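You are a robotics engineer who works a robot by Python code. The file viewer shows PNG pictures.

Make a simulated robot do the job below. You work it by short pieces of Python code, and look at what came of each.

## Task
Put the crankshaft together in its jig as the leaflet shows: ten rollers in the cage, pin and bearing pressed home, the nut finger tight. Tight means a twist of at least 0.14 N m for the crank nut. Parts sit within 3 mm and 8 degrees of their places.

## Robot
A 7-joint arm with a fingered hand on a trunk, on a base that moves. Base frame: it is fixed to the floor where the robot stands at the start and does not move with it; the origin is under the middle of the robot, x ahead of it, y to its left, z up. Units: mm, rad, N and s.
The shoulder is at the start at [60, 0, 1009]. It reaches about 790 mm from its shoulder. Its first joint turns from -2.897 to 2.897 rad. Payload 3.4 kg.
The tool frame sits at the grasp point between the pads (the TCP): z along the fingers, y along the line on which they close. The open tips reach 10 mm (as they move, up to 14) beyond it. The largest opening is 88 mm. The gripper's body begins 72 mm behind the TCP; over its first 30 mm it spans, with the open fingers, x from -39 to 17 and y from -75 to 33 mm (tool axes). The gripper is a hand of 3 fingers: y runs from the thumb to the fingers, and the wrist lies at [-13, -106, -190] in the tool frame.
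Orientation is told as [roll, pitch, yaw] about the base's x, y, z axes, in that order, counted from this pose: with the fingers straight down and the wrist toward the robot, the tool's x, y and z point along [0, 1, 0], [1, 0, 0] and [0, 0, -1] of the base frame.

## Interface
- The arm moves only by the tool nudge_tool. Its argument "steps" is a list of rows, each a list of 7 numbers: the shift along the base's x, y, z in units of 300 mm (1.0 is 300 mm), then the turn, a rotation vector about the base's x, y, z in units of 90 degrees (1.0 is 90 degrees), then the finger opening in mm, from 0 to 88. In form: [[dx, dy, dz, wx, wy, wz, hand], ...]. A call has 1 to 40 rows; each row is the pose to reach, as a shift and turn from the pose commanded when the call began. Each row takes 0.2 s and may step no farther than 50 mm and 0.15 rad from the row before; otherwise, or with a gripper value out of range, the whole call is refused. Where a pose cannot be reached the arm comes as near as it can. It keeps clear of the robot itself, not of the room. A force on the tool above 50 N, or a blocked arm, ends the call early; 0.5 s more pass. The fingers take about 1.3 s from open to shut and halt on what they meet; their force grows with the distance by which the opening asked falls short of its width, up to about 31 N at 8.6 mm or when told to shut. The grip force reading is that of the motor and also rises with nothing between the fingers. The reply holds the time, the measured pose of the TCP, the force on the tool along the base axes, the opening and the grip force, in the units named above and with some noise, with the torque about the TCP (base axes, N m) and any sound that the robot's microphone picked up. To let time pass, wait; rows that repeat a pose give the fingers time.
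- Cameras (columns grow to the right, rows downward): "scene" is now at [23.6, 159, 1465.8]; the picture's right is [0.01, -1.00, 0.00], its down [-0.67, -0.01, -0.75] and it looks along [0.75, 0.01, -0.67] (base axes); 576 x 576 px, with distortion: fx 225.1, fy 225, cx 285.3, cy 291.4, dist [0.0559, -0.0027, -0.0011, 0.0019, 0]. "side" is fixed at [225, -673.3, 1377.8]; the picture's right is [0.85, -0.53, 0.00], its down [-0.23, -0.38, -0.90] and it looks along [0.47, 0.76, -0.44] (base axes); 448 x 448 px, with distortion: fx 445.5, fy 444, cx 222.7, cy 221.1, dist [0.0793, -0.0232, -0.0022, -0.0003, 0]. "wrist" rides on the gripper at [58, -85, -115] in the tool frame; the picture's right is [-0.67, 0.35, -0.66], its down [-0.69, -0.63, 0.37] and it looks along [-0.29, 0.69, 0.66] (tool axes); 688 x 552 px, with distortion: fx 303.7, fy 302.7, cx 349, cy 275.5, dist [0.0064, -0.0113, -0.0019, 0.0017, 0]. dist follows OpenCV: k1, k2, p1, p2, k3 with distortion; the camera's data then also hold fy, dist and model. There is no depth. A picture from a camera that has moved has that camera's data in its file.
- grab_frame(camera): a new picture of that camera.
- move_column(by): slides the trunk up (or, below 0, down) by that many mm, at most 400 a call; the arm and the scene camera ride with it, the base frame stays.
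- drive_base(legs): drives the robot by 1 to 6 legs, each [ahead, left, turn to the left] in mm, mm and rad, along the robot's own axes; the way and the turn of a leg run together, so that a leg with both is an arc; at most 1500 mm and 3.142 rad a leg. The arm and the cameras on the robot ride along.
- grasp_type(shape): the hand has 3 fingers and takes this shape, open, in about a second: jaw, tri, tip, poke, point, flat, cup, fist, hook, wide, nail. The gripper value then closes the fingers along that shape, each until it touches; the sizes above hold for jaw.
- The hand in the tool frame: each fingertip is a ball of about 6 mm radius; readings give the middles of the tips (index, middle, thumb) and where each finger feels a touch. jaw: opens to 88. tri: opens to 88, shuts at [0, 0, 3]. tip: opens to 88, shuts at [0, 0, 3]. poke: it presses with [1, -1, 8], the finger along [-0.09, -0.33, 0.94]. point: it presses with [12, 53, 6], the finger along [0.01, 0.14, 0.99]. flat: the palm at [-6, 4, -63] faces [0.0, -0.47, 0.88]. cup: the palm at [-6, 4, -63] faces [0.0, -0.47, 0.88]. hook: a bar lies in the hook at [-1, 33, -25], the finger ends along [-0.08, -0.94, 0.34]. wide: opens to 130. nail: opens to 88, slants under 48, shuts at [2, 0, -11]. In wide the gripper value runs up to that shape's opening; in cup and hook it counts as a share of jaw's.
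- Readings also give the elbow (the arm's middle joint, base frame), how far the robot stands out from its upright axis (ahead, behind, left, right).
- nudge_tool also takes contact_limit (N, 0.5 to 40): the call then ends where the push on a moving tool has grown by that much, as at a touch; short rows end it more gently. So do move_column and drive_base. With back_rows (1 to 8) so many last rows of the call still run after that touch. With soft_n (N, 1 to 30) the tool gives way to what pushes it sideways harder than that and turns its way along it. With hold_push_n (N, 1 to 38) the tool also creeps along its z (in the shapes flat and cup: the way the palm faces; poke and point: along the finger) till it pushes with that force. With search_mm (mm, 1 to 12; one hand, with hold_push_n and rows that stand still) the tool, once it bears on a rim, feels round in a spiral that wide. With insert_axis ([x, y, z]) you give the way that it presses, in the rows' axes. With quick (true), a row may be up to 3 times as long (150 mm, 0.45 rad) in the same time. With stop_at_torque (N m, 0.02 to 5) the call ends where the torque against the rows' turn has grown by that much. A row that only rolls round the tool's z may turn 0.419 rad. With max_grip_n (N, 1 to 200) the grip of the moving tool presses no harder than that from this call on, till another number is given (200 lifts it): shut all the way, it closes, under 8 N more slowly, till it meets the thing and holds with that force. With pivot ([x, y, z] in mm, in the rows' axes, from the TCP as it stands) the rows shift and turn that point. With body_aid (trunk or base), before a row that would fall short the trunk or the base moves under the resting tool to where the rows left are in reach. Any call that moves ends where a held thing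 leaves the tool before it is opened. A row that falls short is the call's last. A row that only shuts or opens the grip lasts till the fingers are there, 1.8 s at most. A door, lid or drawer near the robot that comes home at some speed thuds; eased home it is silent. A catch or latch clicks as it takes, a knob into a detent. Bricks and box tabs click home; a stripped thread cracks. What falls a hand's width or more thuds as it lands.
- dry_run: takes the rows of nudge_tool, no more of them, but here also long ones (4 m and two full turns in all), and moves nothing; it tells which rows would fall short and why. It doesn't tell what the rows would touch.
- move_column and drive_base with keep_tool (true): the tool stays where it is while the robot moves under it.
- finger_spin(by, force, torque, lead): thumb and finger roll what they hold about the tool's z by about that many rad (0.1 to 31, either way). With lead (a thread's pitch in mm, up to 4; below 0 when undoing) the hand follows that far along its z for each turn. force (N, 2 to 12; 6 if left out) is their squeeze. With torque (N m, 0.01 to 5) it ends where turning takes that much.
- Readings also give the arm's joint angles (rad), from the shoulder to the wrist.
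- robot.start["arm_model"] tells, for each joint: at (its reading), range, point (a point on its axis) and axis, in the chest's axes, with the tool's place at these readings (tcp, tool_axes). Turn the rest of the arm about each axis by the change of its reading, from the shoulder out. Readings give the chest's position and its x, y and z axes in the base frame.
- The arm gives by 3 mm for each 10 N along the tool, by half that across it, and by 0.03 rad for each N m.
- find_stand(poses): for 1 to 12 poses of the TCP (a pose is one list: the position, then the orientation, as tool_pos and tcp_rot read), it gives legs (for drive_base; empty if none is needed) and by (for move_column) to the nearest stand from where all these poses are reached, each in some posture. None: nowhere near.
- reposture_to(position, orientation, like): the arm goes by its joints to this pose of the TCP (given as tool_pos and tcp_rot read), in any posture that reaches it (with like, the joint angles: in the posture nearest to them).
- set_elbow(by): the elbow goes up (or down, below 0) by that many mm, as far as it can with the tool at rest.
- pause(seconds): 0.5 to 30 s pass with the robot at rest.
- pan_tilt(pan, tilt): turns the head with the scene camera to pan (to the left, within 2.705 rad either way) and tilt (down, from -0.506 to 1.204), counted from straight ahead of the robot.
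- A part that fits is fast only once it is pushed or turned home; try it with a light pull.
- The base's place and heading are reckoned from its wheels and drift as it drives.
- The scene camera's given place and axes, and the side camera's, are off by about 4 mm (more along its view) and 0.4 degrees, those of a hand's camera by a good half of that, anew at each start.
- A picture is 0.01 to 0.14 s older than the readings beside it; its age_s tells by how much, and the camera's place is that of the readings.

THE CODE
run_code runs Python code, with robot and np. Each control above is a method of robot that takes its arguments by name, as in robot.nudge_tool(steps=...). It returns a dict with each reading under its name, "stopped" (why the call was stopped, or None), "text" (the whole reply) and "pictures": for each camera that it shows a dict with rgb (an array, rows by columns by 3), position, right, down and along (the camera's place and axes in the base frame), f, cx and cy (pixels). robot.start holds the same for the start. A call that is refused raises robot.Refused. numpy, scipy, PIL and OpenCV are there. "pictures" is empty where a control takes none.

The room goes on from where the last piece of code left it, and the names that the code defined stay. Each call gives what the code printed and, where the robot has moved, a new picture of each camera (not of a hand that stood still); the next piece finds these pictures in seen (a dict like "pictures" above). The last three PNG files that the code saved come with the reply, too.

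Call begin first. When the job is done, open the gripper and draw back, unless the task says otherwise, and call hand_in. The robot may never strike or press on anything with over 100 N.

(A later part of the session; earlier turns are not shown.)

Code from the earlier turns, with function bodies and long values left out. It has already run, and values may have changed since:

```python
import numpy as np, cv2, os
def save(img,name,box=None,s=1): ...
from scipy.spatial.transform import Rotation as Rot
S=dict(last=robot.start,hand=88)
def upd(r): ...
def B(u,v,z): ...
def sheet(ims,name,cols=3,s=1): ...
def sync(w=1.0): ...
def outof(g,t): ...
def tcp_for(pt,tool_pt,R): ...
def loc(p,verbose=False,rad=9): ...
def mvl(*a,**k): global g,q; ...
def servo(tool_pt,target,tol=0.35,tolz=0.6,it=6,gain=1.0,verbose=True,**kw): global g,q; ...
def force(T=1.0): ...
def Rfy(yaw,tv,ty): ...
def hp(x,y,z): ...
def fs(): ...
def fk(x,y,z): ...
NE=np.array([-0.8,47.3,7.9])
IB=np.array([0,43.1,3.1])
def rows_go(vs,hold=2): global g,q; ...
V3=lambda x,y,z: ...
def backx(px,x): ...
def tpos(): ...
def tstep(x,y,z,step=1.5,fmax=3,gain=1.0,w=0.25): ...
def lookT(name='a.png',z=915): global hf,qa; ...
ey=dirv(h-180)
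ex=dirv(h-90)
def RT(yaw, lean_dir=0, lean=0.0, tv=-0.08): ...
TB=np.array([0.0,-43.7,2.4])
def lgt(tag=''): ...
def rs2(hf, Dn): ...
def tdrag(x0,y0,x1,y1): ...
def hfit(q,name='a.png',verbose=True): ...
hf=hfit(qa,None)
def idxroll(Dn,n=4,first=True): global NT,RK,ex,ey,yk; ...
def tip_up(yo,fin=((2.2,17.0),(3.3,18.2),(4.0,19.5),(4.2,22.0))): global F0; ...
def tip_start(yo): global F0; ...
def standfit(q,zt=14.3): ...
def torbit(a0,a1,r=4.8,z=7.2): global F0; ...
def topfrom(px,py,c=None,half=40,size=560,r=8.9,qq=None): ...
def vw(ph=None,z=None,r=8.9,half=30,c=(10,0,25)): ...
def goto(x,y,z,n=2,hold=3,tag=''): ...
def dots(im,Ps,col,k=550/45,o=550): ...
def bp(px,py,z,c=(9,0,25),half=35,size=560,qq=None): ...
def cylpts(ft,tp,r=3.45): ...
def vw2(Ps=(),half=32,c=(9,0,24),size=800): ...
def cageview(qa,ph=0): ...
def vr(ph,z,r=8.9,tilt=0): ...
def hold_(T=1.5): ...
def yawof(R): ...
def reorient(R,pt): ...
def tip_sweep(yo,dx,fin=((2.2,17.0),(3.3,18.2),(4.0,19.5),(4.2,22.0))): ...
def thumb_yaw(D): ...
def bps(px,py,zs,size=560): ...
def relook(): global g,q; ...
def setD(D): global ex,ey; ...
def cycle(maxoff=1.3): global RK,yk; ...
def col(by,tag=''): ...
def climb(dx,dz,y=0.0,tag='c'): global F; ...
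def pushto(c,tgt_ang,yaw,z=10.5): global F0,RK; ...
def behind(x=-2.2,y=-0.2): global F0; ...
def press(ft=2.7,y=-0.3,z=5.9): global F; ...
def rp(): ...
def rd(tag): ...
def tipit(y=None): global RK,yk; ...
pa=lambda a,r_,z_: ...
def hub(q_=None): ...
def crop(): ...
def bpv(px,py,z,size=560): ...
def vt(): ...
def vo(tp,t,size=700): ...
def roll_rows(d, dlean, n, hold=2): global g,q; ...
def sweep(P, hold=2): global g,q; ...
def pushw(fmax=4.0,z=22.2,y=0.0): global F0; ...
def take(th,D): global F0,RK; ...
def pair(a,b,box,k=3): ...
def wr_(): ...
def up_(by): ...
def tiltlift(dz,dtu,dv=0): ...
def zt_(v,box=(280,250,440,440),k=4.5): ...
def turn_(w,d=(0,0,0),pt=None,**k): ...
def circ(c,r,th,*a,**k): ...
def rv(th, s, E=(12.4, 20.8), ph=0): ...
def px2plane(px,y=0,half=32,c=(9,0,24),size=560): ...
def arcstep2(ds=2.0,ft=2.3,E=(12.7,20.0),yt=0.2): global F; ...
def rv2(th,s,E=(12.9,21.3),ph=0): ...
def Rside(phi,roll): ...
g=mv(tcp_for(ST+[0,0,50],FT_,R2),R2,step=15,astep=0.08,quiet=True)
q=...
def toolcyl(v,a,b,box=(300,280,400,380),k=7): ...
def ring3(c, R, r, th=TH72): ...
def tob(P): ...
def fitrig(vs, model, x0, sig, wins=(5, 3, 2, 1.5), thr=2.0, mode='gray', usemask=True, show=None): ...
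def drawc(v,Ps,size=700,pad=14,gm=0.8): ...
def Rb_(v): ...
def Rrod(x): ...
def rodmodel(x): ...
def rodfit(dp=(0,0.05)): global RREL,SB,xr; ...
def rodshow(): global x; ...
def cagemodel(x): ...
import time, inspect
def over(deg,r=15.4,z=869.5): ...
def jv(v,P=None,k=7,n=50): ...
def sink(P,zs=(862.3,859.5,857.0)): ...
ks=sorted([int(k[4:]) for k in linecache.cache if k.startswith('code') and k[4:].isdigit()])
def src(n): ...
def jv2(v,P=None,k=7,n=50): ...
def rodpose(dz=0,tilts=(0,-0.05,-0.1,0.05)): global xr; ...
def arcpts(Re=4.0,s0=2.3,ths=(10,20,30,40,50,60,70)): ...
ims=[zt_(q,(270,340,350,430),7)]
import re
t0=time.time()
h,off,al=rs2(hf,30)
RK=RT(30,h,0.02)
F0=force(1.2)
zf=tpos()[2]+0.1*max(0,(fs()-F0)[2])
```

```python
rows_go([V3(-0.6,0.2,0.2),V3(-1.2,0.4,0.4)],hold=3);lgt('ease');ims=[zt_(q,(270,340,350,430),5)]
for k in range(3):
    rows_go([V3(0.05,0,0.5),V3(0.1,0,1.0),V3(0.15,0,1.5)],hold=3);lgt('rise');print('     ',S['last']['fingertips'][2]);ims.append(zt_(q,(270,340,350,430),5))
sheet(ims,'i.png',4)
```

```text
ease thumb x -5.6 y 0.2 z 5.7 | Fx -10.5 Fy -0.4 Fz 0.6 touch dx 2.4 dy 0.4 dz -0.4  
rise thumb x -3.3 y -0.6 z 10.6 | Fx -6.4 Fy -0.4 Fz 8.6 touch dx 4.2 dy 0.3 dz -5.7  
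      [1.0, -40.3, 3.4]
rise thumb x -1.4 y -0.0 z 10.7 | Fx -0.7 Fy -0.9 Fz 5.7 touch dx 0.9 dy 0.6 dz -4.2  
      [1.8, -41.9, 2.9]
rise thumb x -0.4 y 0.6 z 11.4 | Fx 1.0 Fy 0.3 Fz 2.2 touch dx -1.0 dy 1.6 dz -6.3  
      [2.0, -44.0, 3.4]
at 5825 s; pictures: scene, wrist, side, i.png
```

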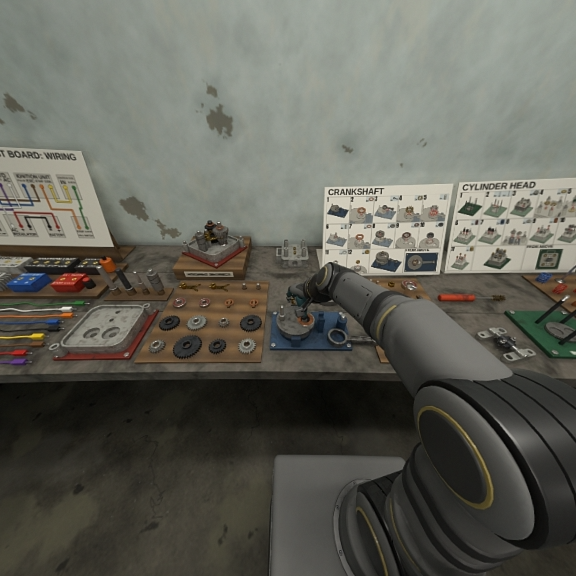

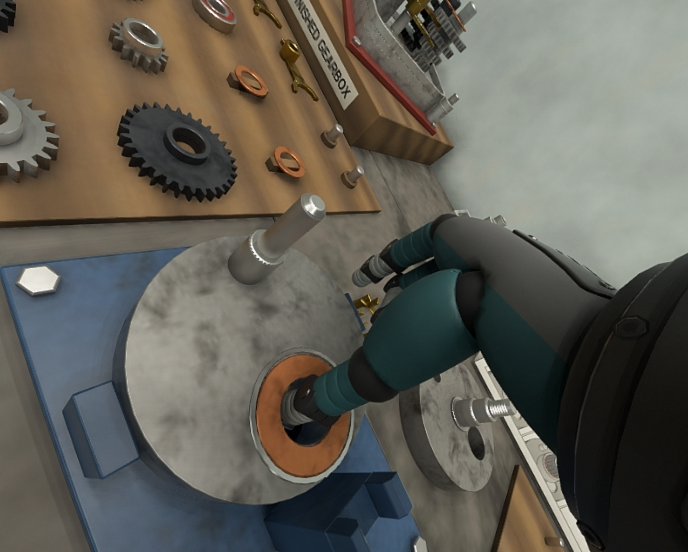

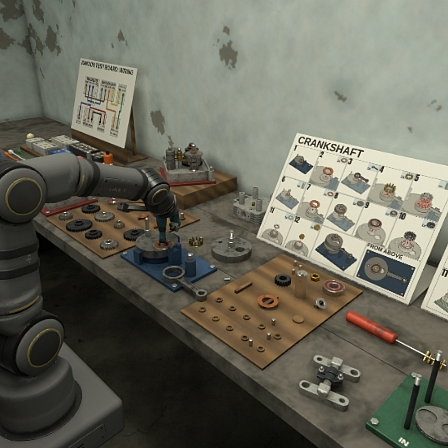

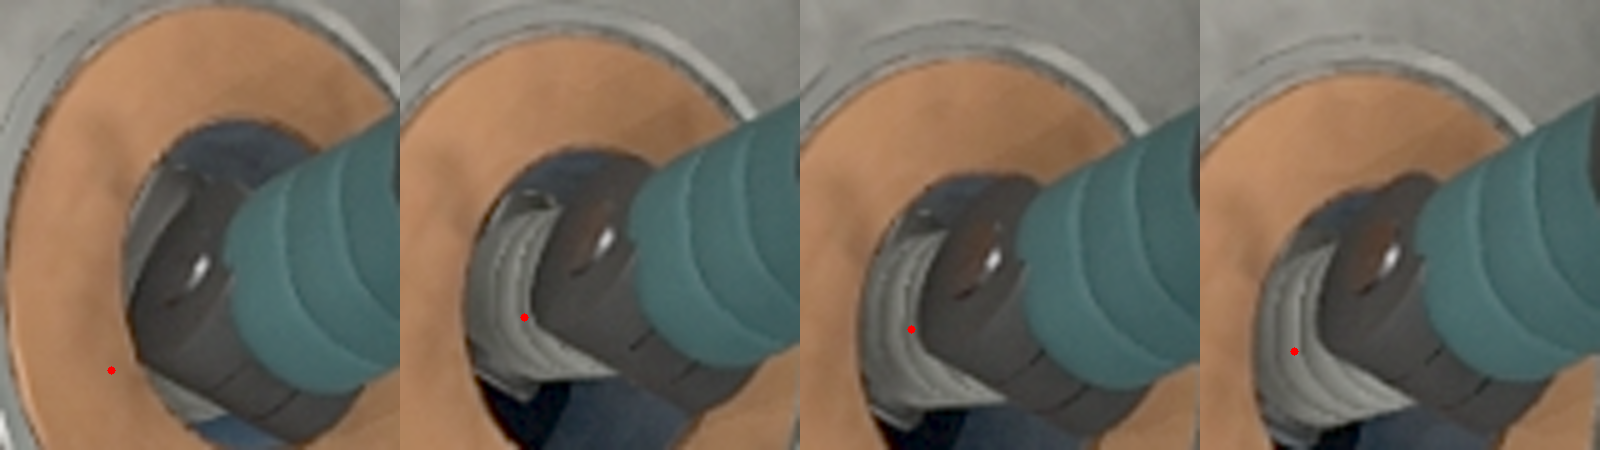

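```python
goto(-1,0.5,17,n=3,hold=1)
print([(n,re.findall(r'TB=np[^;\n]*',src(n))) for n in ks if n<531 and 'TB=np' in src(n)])
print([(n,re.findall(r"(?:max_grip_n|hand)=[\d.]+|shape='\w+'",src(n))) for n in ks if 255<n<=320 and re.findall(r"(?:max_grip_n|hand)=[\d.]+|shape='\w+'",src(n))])
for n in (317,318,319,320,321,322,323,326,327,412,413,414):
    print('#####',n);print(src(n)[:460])
```

```text
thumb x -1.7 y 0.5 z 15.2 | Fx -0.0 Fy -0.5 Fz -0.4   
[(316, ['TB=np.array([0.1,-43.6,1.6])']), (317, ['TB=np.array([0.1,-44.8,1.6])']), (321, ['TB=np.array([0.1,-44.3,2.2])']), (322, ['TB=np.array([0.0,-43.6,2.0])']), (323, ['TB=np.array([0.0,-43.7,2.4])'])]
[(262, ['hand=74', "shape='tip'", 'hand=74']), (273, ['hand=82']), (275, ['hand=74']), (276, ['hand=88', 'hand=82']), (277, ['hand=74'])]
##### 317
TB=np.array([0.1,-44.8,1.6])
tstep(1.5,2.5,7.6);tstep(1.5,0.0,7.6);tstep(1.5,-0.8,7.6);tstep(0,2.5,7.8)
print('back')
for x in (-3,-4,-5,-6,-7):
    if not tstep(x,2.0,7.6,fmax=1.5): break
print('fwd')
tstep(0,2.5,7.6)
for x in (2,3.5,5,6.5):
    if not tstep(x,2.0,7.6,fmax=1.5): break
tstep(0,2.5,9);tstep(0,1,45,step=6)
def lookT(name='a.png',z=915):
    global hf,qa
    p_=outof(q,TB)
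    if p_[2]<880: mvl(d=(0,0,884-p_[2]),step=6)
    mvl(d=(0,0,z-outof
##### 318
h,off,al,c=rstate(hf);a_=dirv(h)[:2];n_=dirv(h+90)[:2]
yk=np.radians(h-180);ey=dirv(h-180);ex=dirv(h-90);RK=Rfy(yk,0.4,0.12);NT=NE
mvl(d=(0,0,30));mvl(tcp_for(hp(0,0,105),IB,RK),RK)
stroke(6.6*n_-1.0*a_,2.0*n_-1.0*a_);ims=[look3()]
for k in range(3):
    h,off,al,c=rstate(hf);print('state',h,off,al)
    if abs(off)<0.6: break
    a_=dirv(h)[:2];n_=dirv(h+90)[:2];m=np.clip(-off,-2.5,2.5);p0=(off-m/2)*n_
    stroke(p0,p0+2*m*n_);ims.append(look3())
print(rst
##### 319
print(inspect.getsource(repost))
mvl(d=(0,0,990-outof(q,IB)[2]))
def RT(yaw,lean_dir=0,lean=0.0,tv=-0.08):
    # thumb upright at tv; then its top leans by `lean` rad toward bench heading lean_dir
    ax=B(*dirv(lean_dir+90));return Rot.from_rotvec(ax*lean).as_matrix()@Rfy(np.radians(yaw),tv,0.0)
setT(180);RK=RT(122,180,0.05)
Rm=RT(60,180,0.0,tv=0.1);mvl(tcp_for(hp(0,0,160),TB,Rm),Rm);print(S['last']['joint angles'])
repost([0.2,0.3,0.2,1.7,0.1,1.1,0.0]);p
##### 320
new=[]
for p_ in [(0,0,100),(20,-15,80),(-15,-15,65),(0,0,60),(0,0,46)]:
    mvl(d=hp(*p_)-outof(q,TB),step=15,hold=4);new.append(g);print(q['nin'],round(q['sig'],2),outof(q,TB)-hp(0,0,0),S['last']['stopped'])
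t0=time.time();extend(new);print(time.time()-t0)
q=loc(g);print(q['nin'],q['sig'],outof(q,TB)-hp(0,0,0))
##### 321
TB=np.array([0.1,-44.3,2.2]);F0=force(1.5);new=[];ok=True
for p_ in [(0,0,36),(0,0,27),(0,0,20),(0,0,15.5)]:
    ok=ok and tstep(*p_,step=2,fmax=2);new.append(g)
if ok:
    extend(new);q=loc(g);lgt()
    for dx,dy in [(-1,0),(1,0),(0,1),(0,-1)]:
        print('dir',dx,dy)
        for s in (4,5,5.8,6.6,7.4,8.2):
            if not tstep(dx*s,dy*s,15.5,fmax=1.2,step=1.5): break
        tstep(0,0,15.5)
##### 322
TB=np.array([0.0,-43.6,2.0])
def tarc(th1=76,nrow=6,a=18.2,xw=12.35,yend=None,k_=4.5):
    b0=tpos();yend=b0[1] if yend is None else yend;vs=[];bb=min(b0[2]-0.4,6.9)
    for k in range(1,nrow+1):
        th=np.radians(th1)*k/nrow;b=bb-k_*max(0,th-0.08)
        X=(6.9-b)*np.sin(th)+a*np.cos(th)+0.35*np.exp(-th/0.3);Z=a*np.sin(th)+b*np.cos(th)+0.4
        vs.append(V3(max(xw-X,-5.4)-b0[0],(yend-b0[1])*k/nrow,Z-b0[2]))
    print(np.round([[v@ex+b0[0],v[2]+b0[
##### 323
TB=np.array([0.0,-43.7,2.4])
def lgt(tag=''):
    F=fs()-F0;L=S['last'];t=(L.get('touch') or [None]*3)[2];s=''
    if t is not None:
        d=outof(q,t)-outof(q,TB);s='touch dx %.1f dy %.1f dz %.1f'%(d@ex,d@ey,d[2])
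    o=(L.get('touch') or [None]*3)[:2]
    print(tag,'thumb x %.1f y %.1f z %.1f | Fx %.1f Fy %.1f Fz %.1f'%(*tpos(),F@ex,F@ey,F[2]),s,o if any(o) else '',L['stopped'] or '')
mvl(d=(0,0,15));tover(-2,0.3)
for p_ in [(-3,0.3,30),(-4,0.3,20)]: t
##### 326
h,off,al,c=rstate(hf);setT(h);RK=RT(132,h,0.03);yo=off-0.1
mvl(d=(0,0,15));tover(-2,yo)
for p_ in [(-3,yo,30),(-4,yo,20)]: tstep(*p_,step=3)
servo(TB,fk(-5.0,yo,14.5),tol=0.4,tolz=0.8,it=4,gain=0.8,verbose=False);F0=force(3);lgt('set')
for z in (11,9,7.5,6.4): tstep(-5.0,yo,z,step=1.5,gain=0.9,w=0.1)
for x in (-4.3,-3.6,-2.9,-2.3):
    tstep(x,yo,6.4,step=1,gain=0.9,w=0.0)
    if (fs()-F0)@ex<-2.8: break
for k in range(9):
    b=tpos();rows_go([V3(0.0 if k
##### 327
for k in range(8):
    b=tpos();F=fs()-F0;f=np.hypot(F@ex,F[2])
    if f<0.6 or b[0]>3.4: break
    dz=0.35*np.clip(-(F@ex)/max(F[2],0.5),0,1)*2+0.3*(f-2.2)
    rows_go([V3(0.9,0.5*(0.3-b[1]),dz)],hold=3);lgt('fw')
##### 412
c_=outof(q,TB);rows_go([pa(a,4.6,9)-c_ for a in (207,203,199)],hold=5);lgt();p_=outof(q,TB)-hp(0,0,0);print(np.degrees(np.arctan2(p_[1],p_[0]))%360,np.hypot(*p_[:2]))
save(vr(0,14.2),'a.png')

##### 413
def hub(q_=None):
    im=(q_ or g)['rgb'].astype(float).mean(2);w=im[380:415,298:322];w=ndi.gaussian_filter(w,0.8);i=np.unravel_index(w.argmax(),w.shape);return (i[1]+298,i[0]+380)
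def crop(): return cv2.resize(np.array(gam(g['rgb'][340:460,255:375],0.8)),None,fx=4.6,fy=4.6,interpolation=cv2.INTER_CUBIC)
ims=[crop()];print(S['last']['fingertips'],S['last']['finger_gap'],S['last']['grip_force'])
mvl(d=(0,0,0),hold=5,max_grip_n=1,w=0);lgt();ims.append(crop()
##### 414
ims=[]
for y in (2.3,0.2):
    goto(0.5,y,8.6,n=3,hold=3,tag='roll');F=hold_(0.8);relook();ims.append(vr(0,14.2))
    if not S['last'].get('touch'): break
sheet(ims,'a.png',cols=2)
at 5826 s; pictures: scene, wrist, side
```

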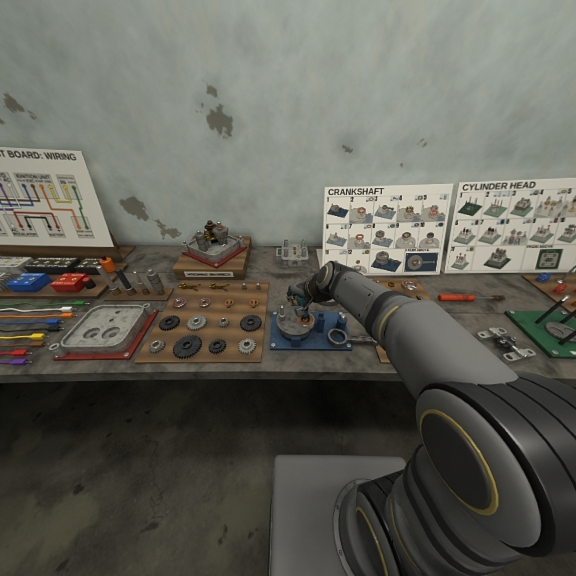

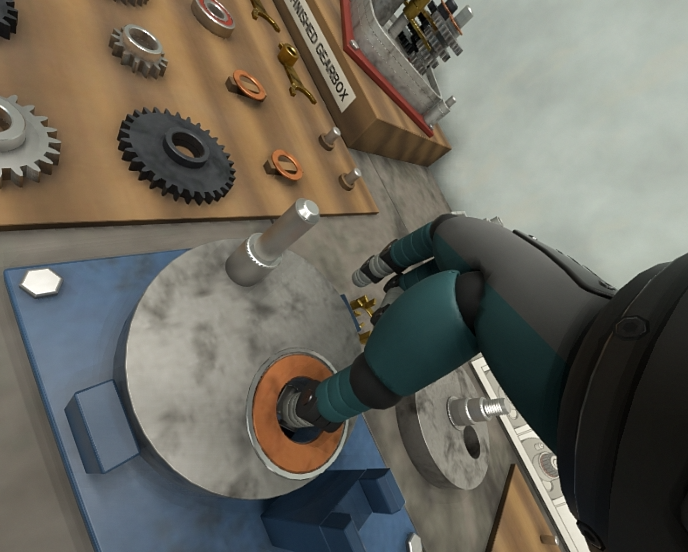

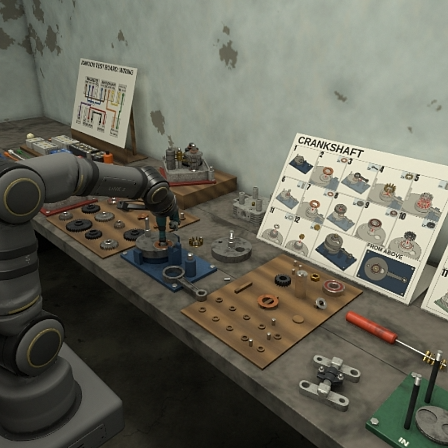

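```python
t0=time.time();yo=0.4
goto(-5.1,yo,14.5,hold=2);servo(TB,fk(-5.1,yo,14.5),tol=0.35,tolz=1.0,it=3,gain=0.8,verbose=False);F0=force(1.0);lgt('set')
col(4.2-tpos()[2]);print('     ',S['last']['fingertips'][2]);ims=[zt_(q,(270,340,350,430),5)]
if tpos()[2]>5.6: col(-1.2);print('     ',S['last']['fingertips'][2])
for by in (2.2,1.5,1.5):
    col(by);print('     ',S['last']['fingertips'][2]);ims.append(zt_(q,(270,340,350,430),5))
sheet(ims,'i.png',4);print(time.time()-t0)
```

```text
thumb x -4.7 y 0.2 z 14.3 | Fx 0.2 Fy -0.3 Fz 0.1   
set thumb x -5.4 y 0.7 z 14.8 | Fx 0.0 Fy 0.0 Fz 0.0   
 thumb x -5.4 y 0.5 z 7.4 | Fx 0.9 Fy 0.2 Fz 8.3 touch dx -2.4 dy -1.4 dz -0.7  
      [-0.8, -44.8, 2.8]
 thumb x -5.7 y 0.5 z 7.1 | Fx 0.9 Fy 0.0 Fz 9.7 touch dx -2.7 dy -0.5 dz -1.0  
      [0.4, -44.5, 1.6]
 thumb x -5.6 y 0.2 z 7.2 | Fx -1.2 Fy -0.6 Fz 5.7 touch dx -1.5 dy 0.3 dz -0.6  
      [0.4, -44.5, 1.6]
 thumb x -5.9 y -0.1 z 8.2 | Fx -3.9 Fy -0.8 Fz 3.4 touch dx 0.0 dy 2.0 dz -1.5  
      [0.4, -44.2, 1.5]
 thumb x -6.0 y -0.1 z 8.1 | Fx -3.5 Fy -1.1 Fz 2.0 touch dx 0.5 dy 0.5 dz 1.0  
      [0.4, -44.2, 1.5]
30.722232580184937
at 5834 s; pictures: scene, wrist, side, i.png
```

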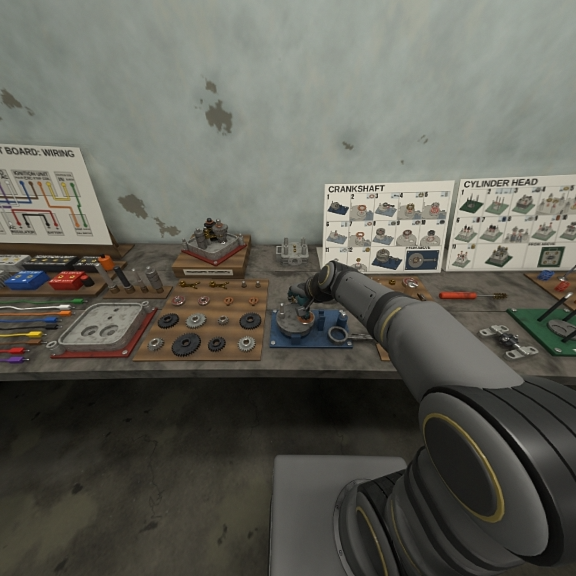

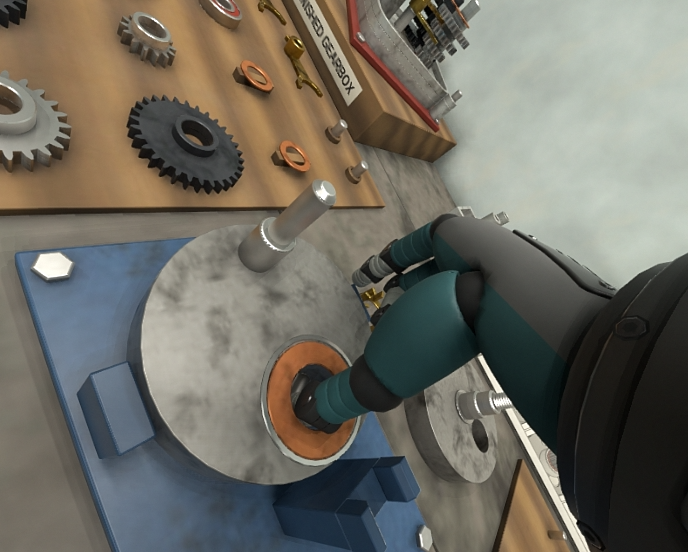

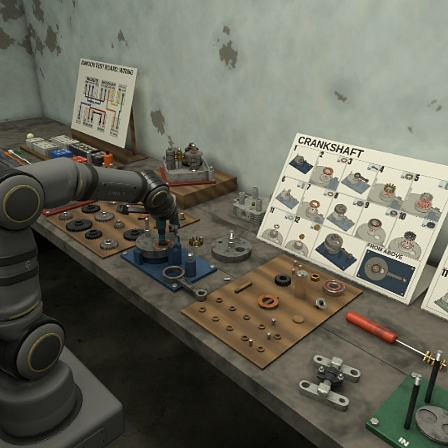

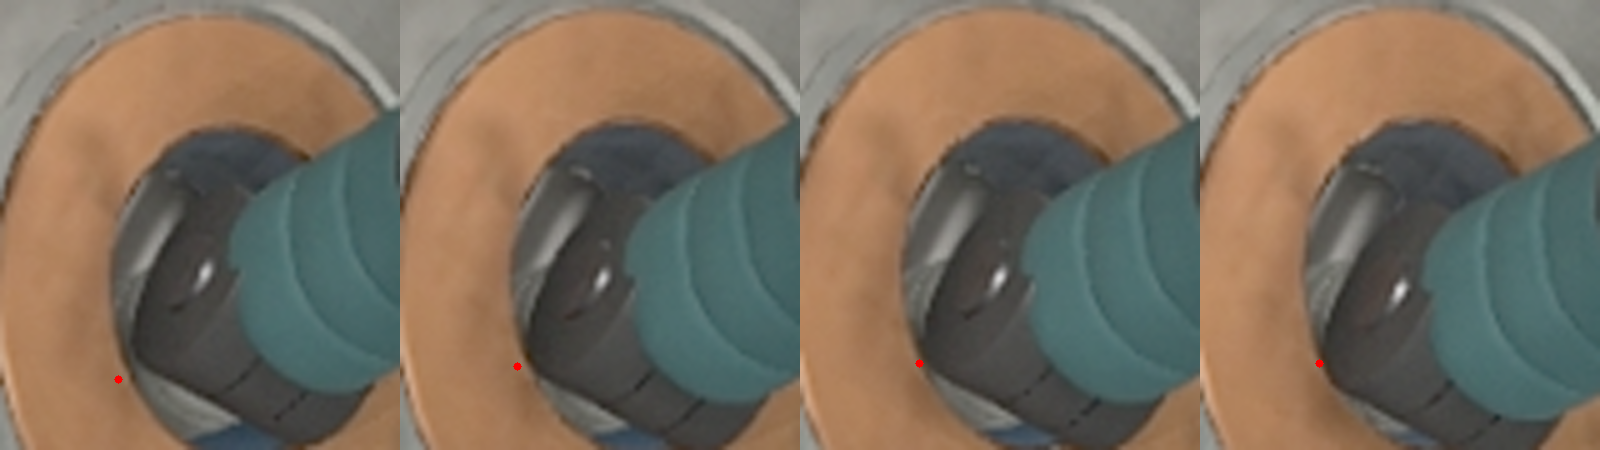

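```python
t0=time.time()
col(8.0);RK=RT(30,30,0.09);mvl(tcp_for(fk(-5.2,yo,15),TB,RK),RK);servo(TB,fk(-5.3,yo,14.5),tol=0.4,tolz=1.0,it=2,gain=0.8,verbose=False);F0=force(1.0);lgt('set')
for z in (9,6.5,5.2,4.9):
    tstep(-5.4,yo,z,step=1.5,gain=0.9,w=0.1)
    if tpos()[2]<5.4: break
b=tpos();F=fs()-F0;print(S['last']['fingertips'][2])
if b[2]<5.8:
    P_=arcpts(ths=(15,32,48,62,74))+[np.array([2.6,18.6]),np.array([3.0,21.5])]
    lead=np.array([0.3*F@ex*0.5,0.3*max(F[2],0)])   # take the arm's give out
    rows_go([V3(p[0]-b[0]+lead[0]+0.7,(0.2-b[1])*0.6,p[1]-b[2]+lead[1]) for p in P_],hold=1);lgt('arc')
    mvl(d=-2*ex+np.array([0,0,6]),step=3,hold=1);save(lookT(None),'i.png')
print(time.time()-t0)
```

```text
thumb x -4.7 y 0.2 z 15.4 | Fx -0.8 Fy -0.3 Fz -0.3   
set thumb x -5.3 y 0.2 z 14.8 | Fx 0.0 Fy 0.0 Fz 0.0   
 thumb x -5.2 y 0.6 z 9.7 | Fx -0.5 Fy 0.2 Fz 1.6 touch dx 2.4 dy -0.1 dz -3.9  
 thumb x -5.9 y 0.5 z 8.3 | Fx -1.0 Fy 0.1 Fz 4.2 touch dx 0.9 dy -0.3 dz -2.2  
 thumb x -5.6 y -0.0 z 7.0 | Fx -1.3 Fy 0.7 Fz 7.3 touch dx -2.7 dy 1.9 dz -0.7  
 thumb x -5.5 y 0.4 z 5.9 | Fx -2.5 Fy 1.2 Fz 8.9 touch dx -2.3 dy 2.1 dz 0.5  
[-0.3, -44.6, 1.4]
23.47429656982422
at 5843 s; pictures: scene, wrist, side
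```

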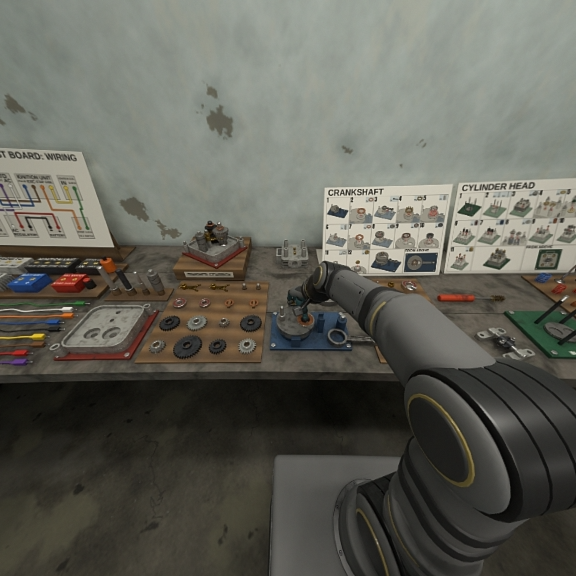

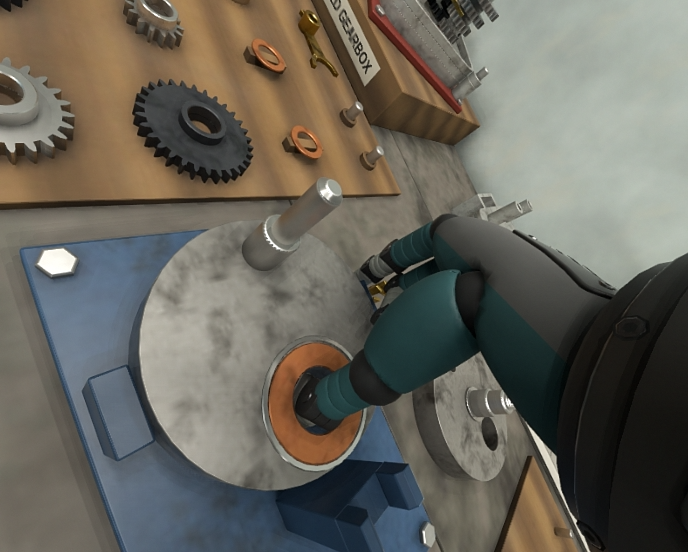

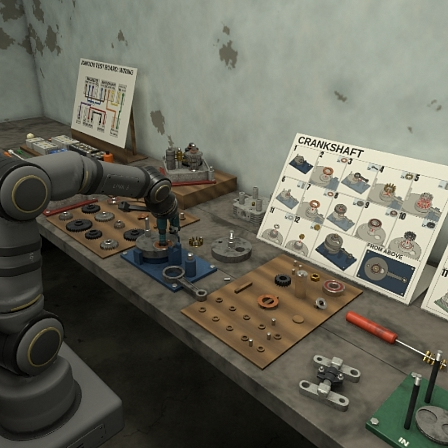

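```python
b=tpos();F=force(0.5)-F0
P_=arcpts(ths=(18,36,52,66,76))+[np.array([2.6,18.6]),np.array([3.0,21.5])]
lead=np.array([0.15*(F@ex),0.4*max(F[2],0)]);print(b,F,lead)
rows_go([V3(p[0]-b[0]+lead[0]+0.8,(0.2-b[1])*0.6,p[1]-b[2]+lead[1]) for p in P_[:2]],hold=2);lgt('half');print(S['last']['fingertips'][2])
save(zt_(q,(270,340,350,430),7),'i.png')
```

```text
[-5.54  0.42  5.95] [-3.53 -1.13  7.66] [-0.54  3.06]
half thumb x -3.8 y 0.6 z 12.8 | Fx -1.0 Fy -0.2 Fz 1.4 touch dx 4.7 dy 0.1 dz -7.3  
[0.1, -39.3, 3.2]
at 5845 s; pictures: scene, wrist, side, i.png
```

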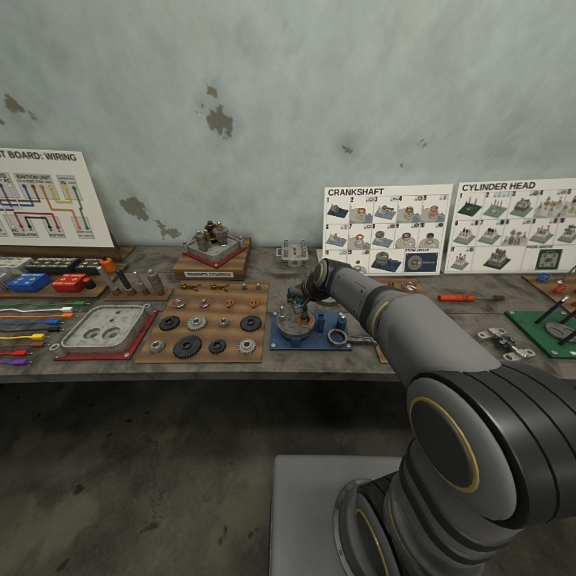

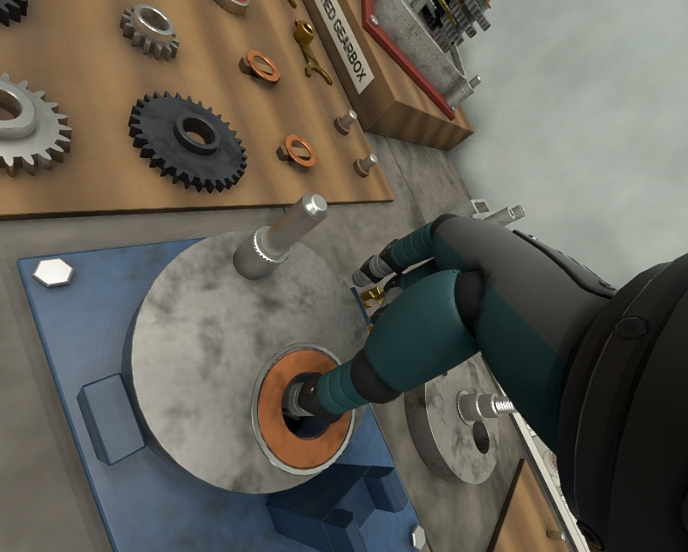

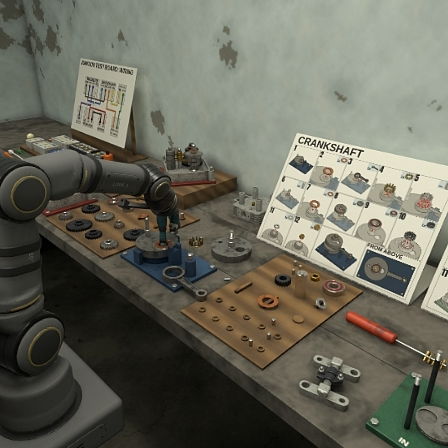

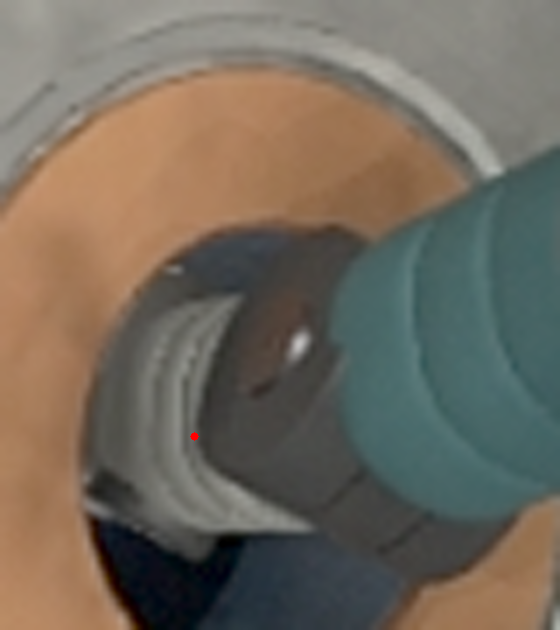

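```python
goto(-2,0.5,19,n=3,hold=1)
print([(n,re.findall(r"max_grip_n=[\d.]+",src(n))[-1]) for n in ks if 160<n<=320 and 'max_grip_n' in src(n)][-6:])
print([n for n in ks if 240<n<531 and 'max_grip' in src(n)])
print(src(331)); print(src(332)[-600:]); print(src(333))
```

```text
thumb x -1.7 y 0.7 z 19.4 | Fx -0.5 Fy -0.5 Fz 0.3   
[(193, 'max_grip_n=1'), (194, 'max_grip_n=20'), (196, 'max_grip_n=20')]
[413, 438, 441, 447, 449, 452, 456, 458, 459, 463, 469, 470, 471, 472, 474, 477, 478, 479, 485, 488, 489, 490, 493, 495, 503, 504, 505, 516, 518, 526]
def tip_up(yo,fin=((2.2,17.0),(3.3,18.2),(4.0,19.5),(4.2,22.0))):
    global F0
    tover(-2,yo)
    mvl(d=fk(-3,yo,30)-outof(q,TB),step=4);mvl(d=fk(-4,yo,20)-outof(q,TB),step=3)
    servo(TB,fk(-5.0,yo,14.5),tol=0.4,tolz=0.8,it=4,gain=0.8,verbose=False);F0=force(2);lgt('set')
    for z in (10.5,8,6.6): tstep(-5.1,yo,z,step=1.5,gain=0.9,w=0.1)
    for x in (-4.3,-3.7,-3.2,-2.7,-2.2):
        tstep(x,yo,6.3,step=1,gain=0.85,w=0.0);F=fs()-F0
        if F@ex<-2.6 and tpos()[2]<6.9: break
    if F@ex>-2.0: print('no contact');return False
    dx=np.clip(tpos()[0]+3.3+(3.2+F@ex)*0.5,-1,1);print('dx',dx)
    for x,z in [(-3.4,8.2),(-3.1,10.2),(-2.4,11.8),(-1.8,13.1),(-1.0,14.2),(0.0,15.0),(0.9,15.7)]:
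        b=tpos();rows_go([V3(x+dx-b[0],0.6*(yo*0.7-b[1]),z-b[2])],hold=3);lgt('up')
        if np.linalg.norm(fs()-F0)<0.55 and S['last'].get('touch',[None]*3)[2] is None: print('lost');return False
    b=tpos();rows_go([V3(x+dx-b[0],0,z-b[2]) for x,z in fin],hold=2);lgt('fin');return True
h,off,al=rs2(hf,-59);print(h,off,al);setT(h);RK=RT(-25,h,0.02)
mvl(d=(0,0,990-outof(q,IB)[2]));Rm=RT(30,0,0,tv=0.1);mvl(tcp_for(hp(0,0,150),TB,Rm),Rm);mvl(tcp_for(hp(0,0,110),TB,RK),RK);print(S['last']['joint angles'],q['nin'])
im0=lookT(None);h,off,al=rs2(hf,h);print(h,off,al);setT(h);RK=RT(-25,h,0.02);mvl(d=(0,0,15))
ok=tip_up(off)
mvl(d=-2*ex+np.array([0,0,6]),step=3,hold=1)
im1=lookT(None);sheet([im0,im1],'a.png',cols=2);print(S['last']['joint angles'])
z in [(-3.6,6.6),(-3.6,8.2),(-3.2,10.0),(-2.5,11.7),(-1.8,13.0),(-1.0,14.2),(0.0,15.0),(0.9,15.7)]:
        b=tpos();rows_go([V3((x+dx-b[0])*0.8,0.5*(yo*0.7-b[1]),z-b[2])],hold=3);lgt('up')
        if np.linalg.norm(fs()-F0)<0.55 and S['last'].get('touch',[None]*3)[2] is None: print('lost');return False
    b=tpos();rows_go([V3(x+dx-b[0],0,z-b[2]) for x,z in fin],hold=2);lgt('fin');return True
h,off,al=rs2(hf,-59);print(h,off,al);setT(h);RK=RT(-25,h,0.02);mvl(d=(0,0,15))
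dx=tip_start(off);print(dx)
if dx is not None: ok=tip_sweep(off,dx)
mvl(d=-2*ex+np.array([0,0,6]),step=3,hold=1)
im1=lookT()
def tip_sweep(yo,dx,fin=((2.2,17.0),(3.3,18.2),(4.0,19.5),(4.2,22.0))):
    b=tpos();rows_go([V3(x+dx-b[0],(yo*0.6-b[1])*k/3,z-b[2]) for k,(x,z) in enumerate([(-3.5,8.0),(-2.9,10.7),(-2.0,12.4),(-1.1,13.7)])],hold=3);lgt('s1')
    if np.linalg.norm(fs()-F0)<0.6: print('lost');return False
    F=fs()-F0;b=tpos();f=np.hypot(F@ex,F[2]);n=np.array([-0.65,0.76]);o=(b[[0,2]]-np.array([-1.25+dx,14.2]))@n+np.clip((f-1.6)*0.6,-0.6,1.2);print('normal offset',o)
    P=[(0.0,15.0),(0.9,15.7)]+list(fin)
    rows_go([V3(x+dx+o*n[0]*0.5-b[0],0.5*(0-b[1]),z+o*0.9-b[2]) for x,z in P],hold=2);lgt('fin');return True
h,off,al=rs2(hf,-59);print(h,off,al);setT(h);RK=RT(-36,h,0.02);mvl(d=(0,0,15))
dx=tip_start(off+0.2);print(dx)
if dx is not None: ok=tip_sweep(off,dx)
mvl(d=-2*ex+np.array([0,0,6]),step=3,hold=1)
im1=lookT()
at 5846 s; pictures: scene, wrist, side
```

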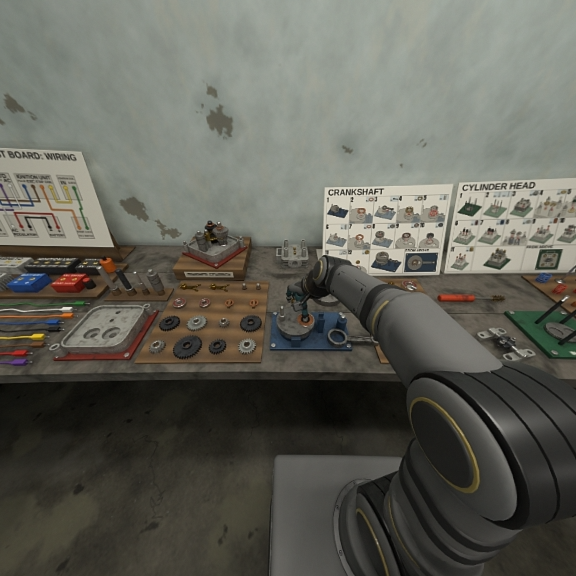

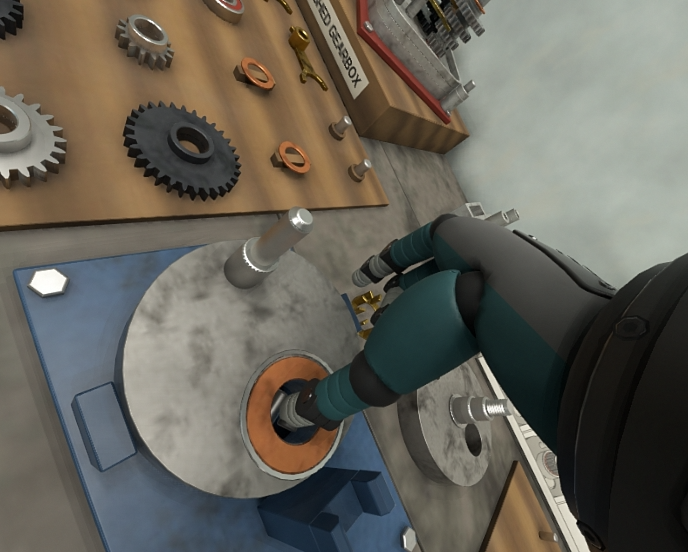

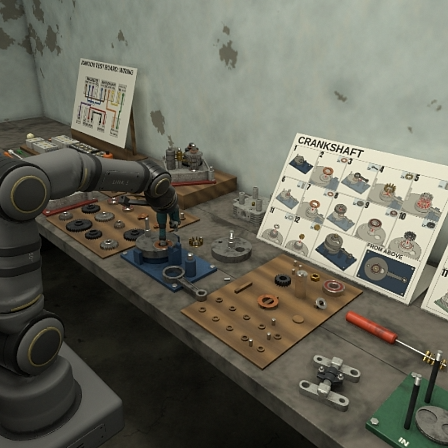

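```python
t0=time.time();yo=0.4
RK=RT(30,30,0.0);mvl(tcp_for(fk(-4.8,yo,15),TB,RK),RK,max_grip_n=3);servo(TB,fk(-4.9,yo,14.5),tol=0.5,tolz=1.0,it=2,gain=0.8,verbose=False);F0=force(1.0);lgt('set')
for z in (10,7,5.6,4.9,4.7):
    tstep(-5.0,yo,z,step=1.5,gain=0.95,w=0.1);print('      ',S['last']['fingertips'][2])
    if tpos()[2]<5.2: break
for k in range(2):
    F=fs()-F0
    if F@ex<-4.2: break
    rows_go([V3(1.0,0,0)],hold=3);lgt('push');print('      ',S['last']['fingertips'][2])
b=tpos();F=fs()-F0;lz=0.35*max(F[2],0)
rows_go([V3(0,0,9.5-b[2]+lz),V3(0.3,0,12.0-b[2]+lz)],hold=1);lgt('half');print(S['last']['fingertips'][2])
save(zt_(q,(270,340,350,430),7),'i.png');print(time.time()-t0)
```

```text
set thumb x -5.4 y 0.3 z 14.3 | Fx 0.0 Fy 0.0 Fz 0.0   
 thumb x -5.3 y 0.1 z 10.7 | Fx 0.2 Fy 0.1 Fz 2.1 touch dx -0.1 dy 2.0 dz -4.9  
       [0.2, -44.1, 1.7]
 thumb x -4.4 y 0.1 z 6.8 | Fx -0.2 Fy -1.5 Fz 3.0 touch dx 2.1 dy 4.6 dz -2.1  
       [-0.7, -43.0, 2.1]
 thumb x -4.6 y 0.8 z 5.9 | Fx 0.1 Fy -0.9 Fz 1.0 touch dx 0.1 dy 3.8 dz -1.6  
       [0.0, -44.2, 2.9]
 thumb x -5.0 y 0.2 z 5.1 | Fx 0.5 Fy -1.0 Fz 2.4 touch dx 0.2 dy 4.9 dz -2.6  
       [-0.8, -43.5, 2.2]
push thumb x -4.1 y 0.2 z 5.5 | Fx -0.4 Fy -0.9 Fz 2.1 touch dx 0.9 dy 4.0 dz -3.9  
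       [0.2, -43.7, 3.1]
push thumb x -3.5 y 0.1 z 5.5 | Fx -0.8 Fy -1.0 Fz 0.9 touch dx 0.3 dy 3.7 dz -3.2  
       [-0.8, -44.7, 2.5]
half thumb x -2.1 y 1.2 z 12.3 | Fx -0.4 Fy 0.3 Fz 0.4   
[0.2, -43.4, 2.9]
27.623354196548462
at 5857 s; pictures: scene, wrist, side, i.png
```

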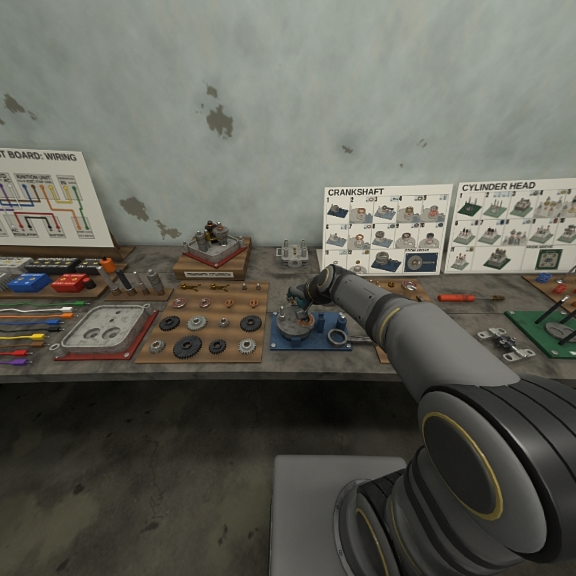

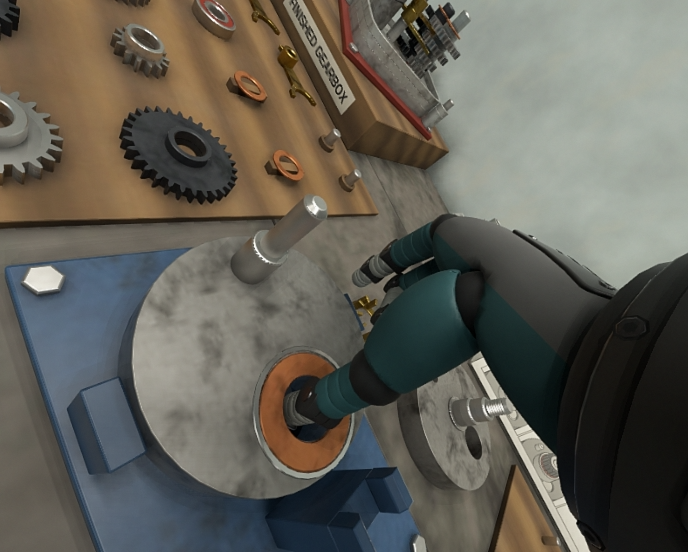

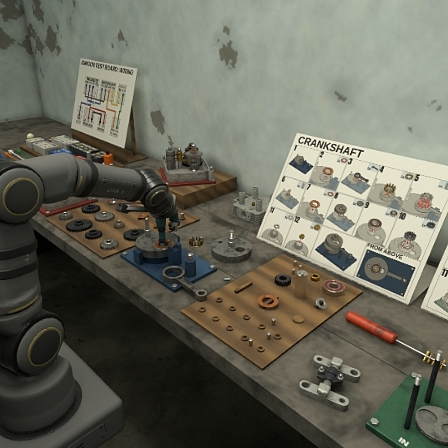

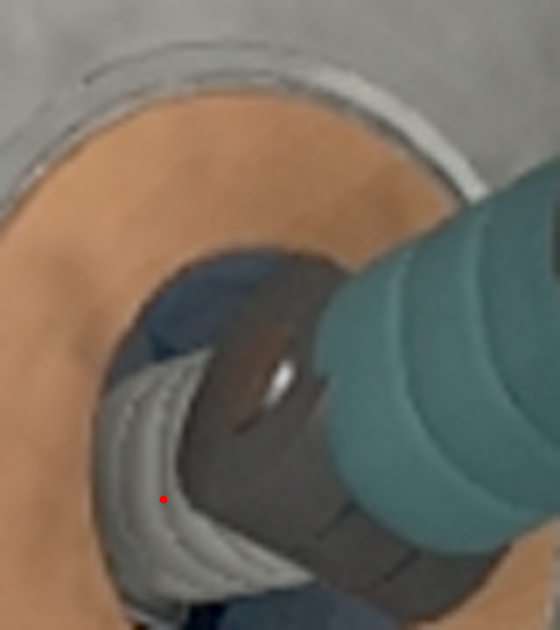

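```python
goto(-1,0,22,n=2,hold=1); save(lookT(None),'i.png')
```

```text
thumb x -1.6 y -0.3 z 21.1 | Fx 0.9 Fy 0.0 Fz 0.9   
c [-2.   7.2] head 193 along 0.3 off -7.4 len 12.4 wid 2.0 dn 0.1
at 5861 s; pictures: scene, wrist, side, i.png
```

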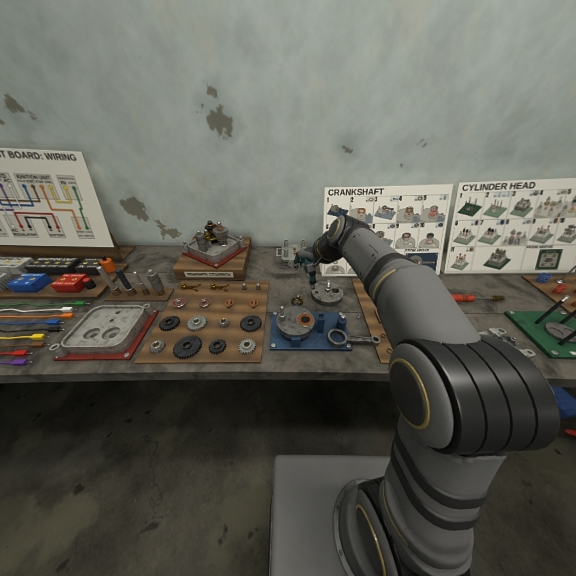

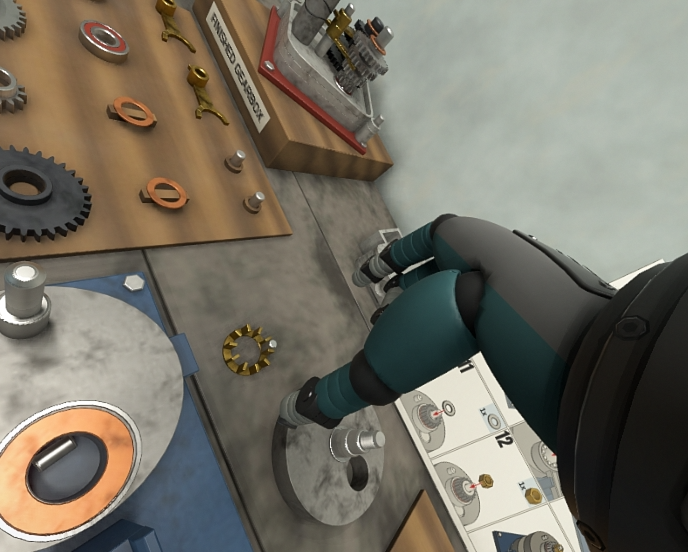

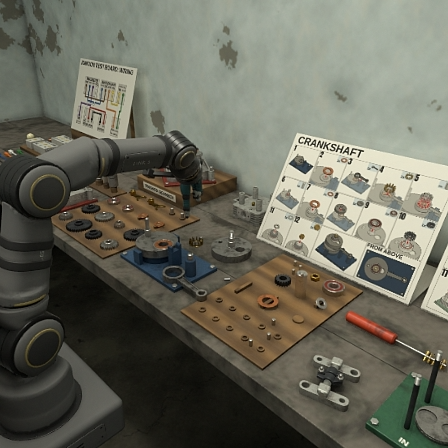

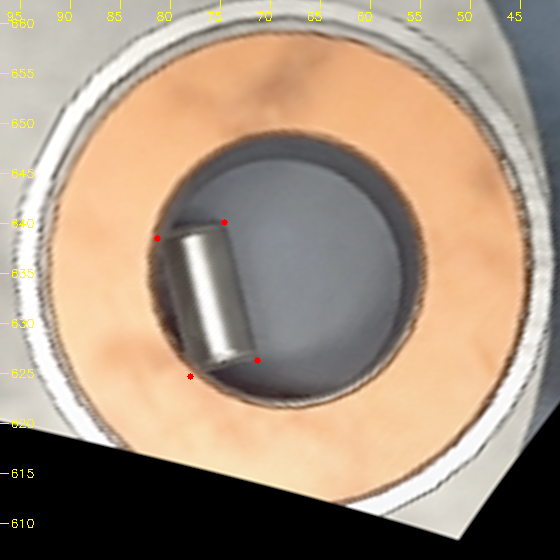

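```python
t0=time.time();print(NE,IB)
def ipos(): p_=outof(q,IB)-hp(0,0,0);return np.array([p_@ex,p_@ey,p_[2]])
def lgi(tag=''):
    F=fs()-F0;L=S['last'];T=L.get('touch') or [None]*3;s=''
    if T[0] is not None:
        d=outof(q,T[0])-outof(q,IB);s='touch %.1f %.1f %.1f'%(d@ex,d@ey,d[2])
    print(tag,'idx x %.1f y %.1f z %.1f | Fx %.1f Fy %.1f Fz %.1f'%(*ipos(),F@ex,F@ey,F[2]),s,L['fingertips'][0],T[1:] if any(T[1:]) else '',L['stopped'] or '')
def igo(x,y,z,tv=None,n=2,hold=3,tag='',gain=1.0):
    global g,q,TVI
    d=V3(*((np.array([x,y,z])-ipos())*gain));dtv=0 if tv is None else tv-TVI;TVI+=dtv
    ax=B(*ey);pv=S['cR']@IB;rows=[]
    for k in range(1,n+1):
        Rk=Rot.from_rotvec(ax*dtv*k/n);dp=B(*(d*k/n))+pv-Rk.apply(pv)
        rows.append([float(a) for a in list(dp/300)+list(Rk.as_rotvec()/(np.pi/2))+[S['hand']]])
    r=upd(robot.nudge_tool(steps=rows+[rows[-1]]*hold));S['cp']=S['cp']+dp;S['cR']=Rk.as_matrix()@S['cR'];g=sync(0.0);q=loc(g);lgi(tag)
def icol(by,tag=''):
    r=upd(robot.move_column(by=float(by)));S['cp']=S['cp']+np.array([0,0,by]);relook();lgi(tag)
def iv(size=500,half=42,c=(4,0,18)): return vw2((),half=half,c=c,size=size)
D=110;setD(D);TVI=0.15;RK=Rfy(np.radians(D),TVI,0.12)
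mvl(d=(0,0,0),max_grip_n=1);reorient(RK,IB);print(S['last']['joint angles'],q['sig'])
mvl(d=fk(-2.5,0,45)-outof(q,IB),step=15);F0=force(1.0);lgi('over');ims=[iv(c=(4,0,28))]
mvl(d=fk(-2.5,0,25)-outof(q,IB),step=5,contact_limit=3);lgi();servo(IB,fk(-2.5,0,24),tol=0.5,tolz=1.0,it=2,verbose=False);ims.append(iv());print(q['sig'],q['nin'])
sheet(ims,'i.png',2);print(time.time()-t0)
```

```text
[-0.8 47.3  7.9] [ 0.  43.1  3.1]
[-0.037, 0.483, -0.037, 0.951, 0.485, 1.946, -1.745] 0.15605008301422846
over idx x -3.9 y 0.7 z 43.8 | Fx 0.0 Fy 0.0 Fz 0.0  [0.3, 42.6, 3.4]  
 idx x -0.8 y -0.0 z 25.9 | Fx -0.1 Fy -0.2 Fz -0.1  [0.3, 42.6, 3.4]  
0.10171042393415498 87
26.471513986587524
at 5872 s; pictures: scene, wrist, side, i.png
```

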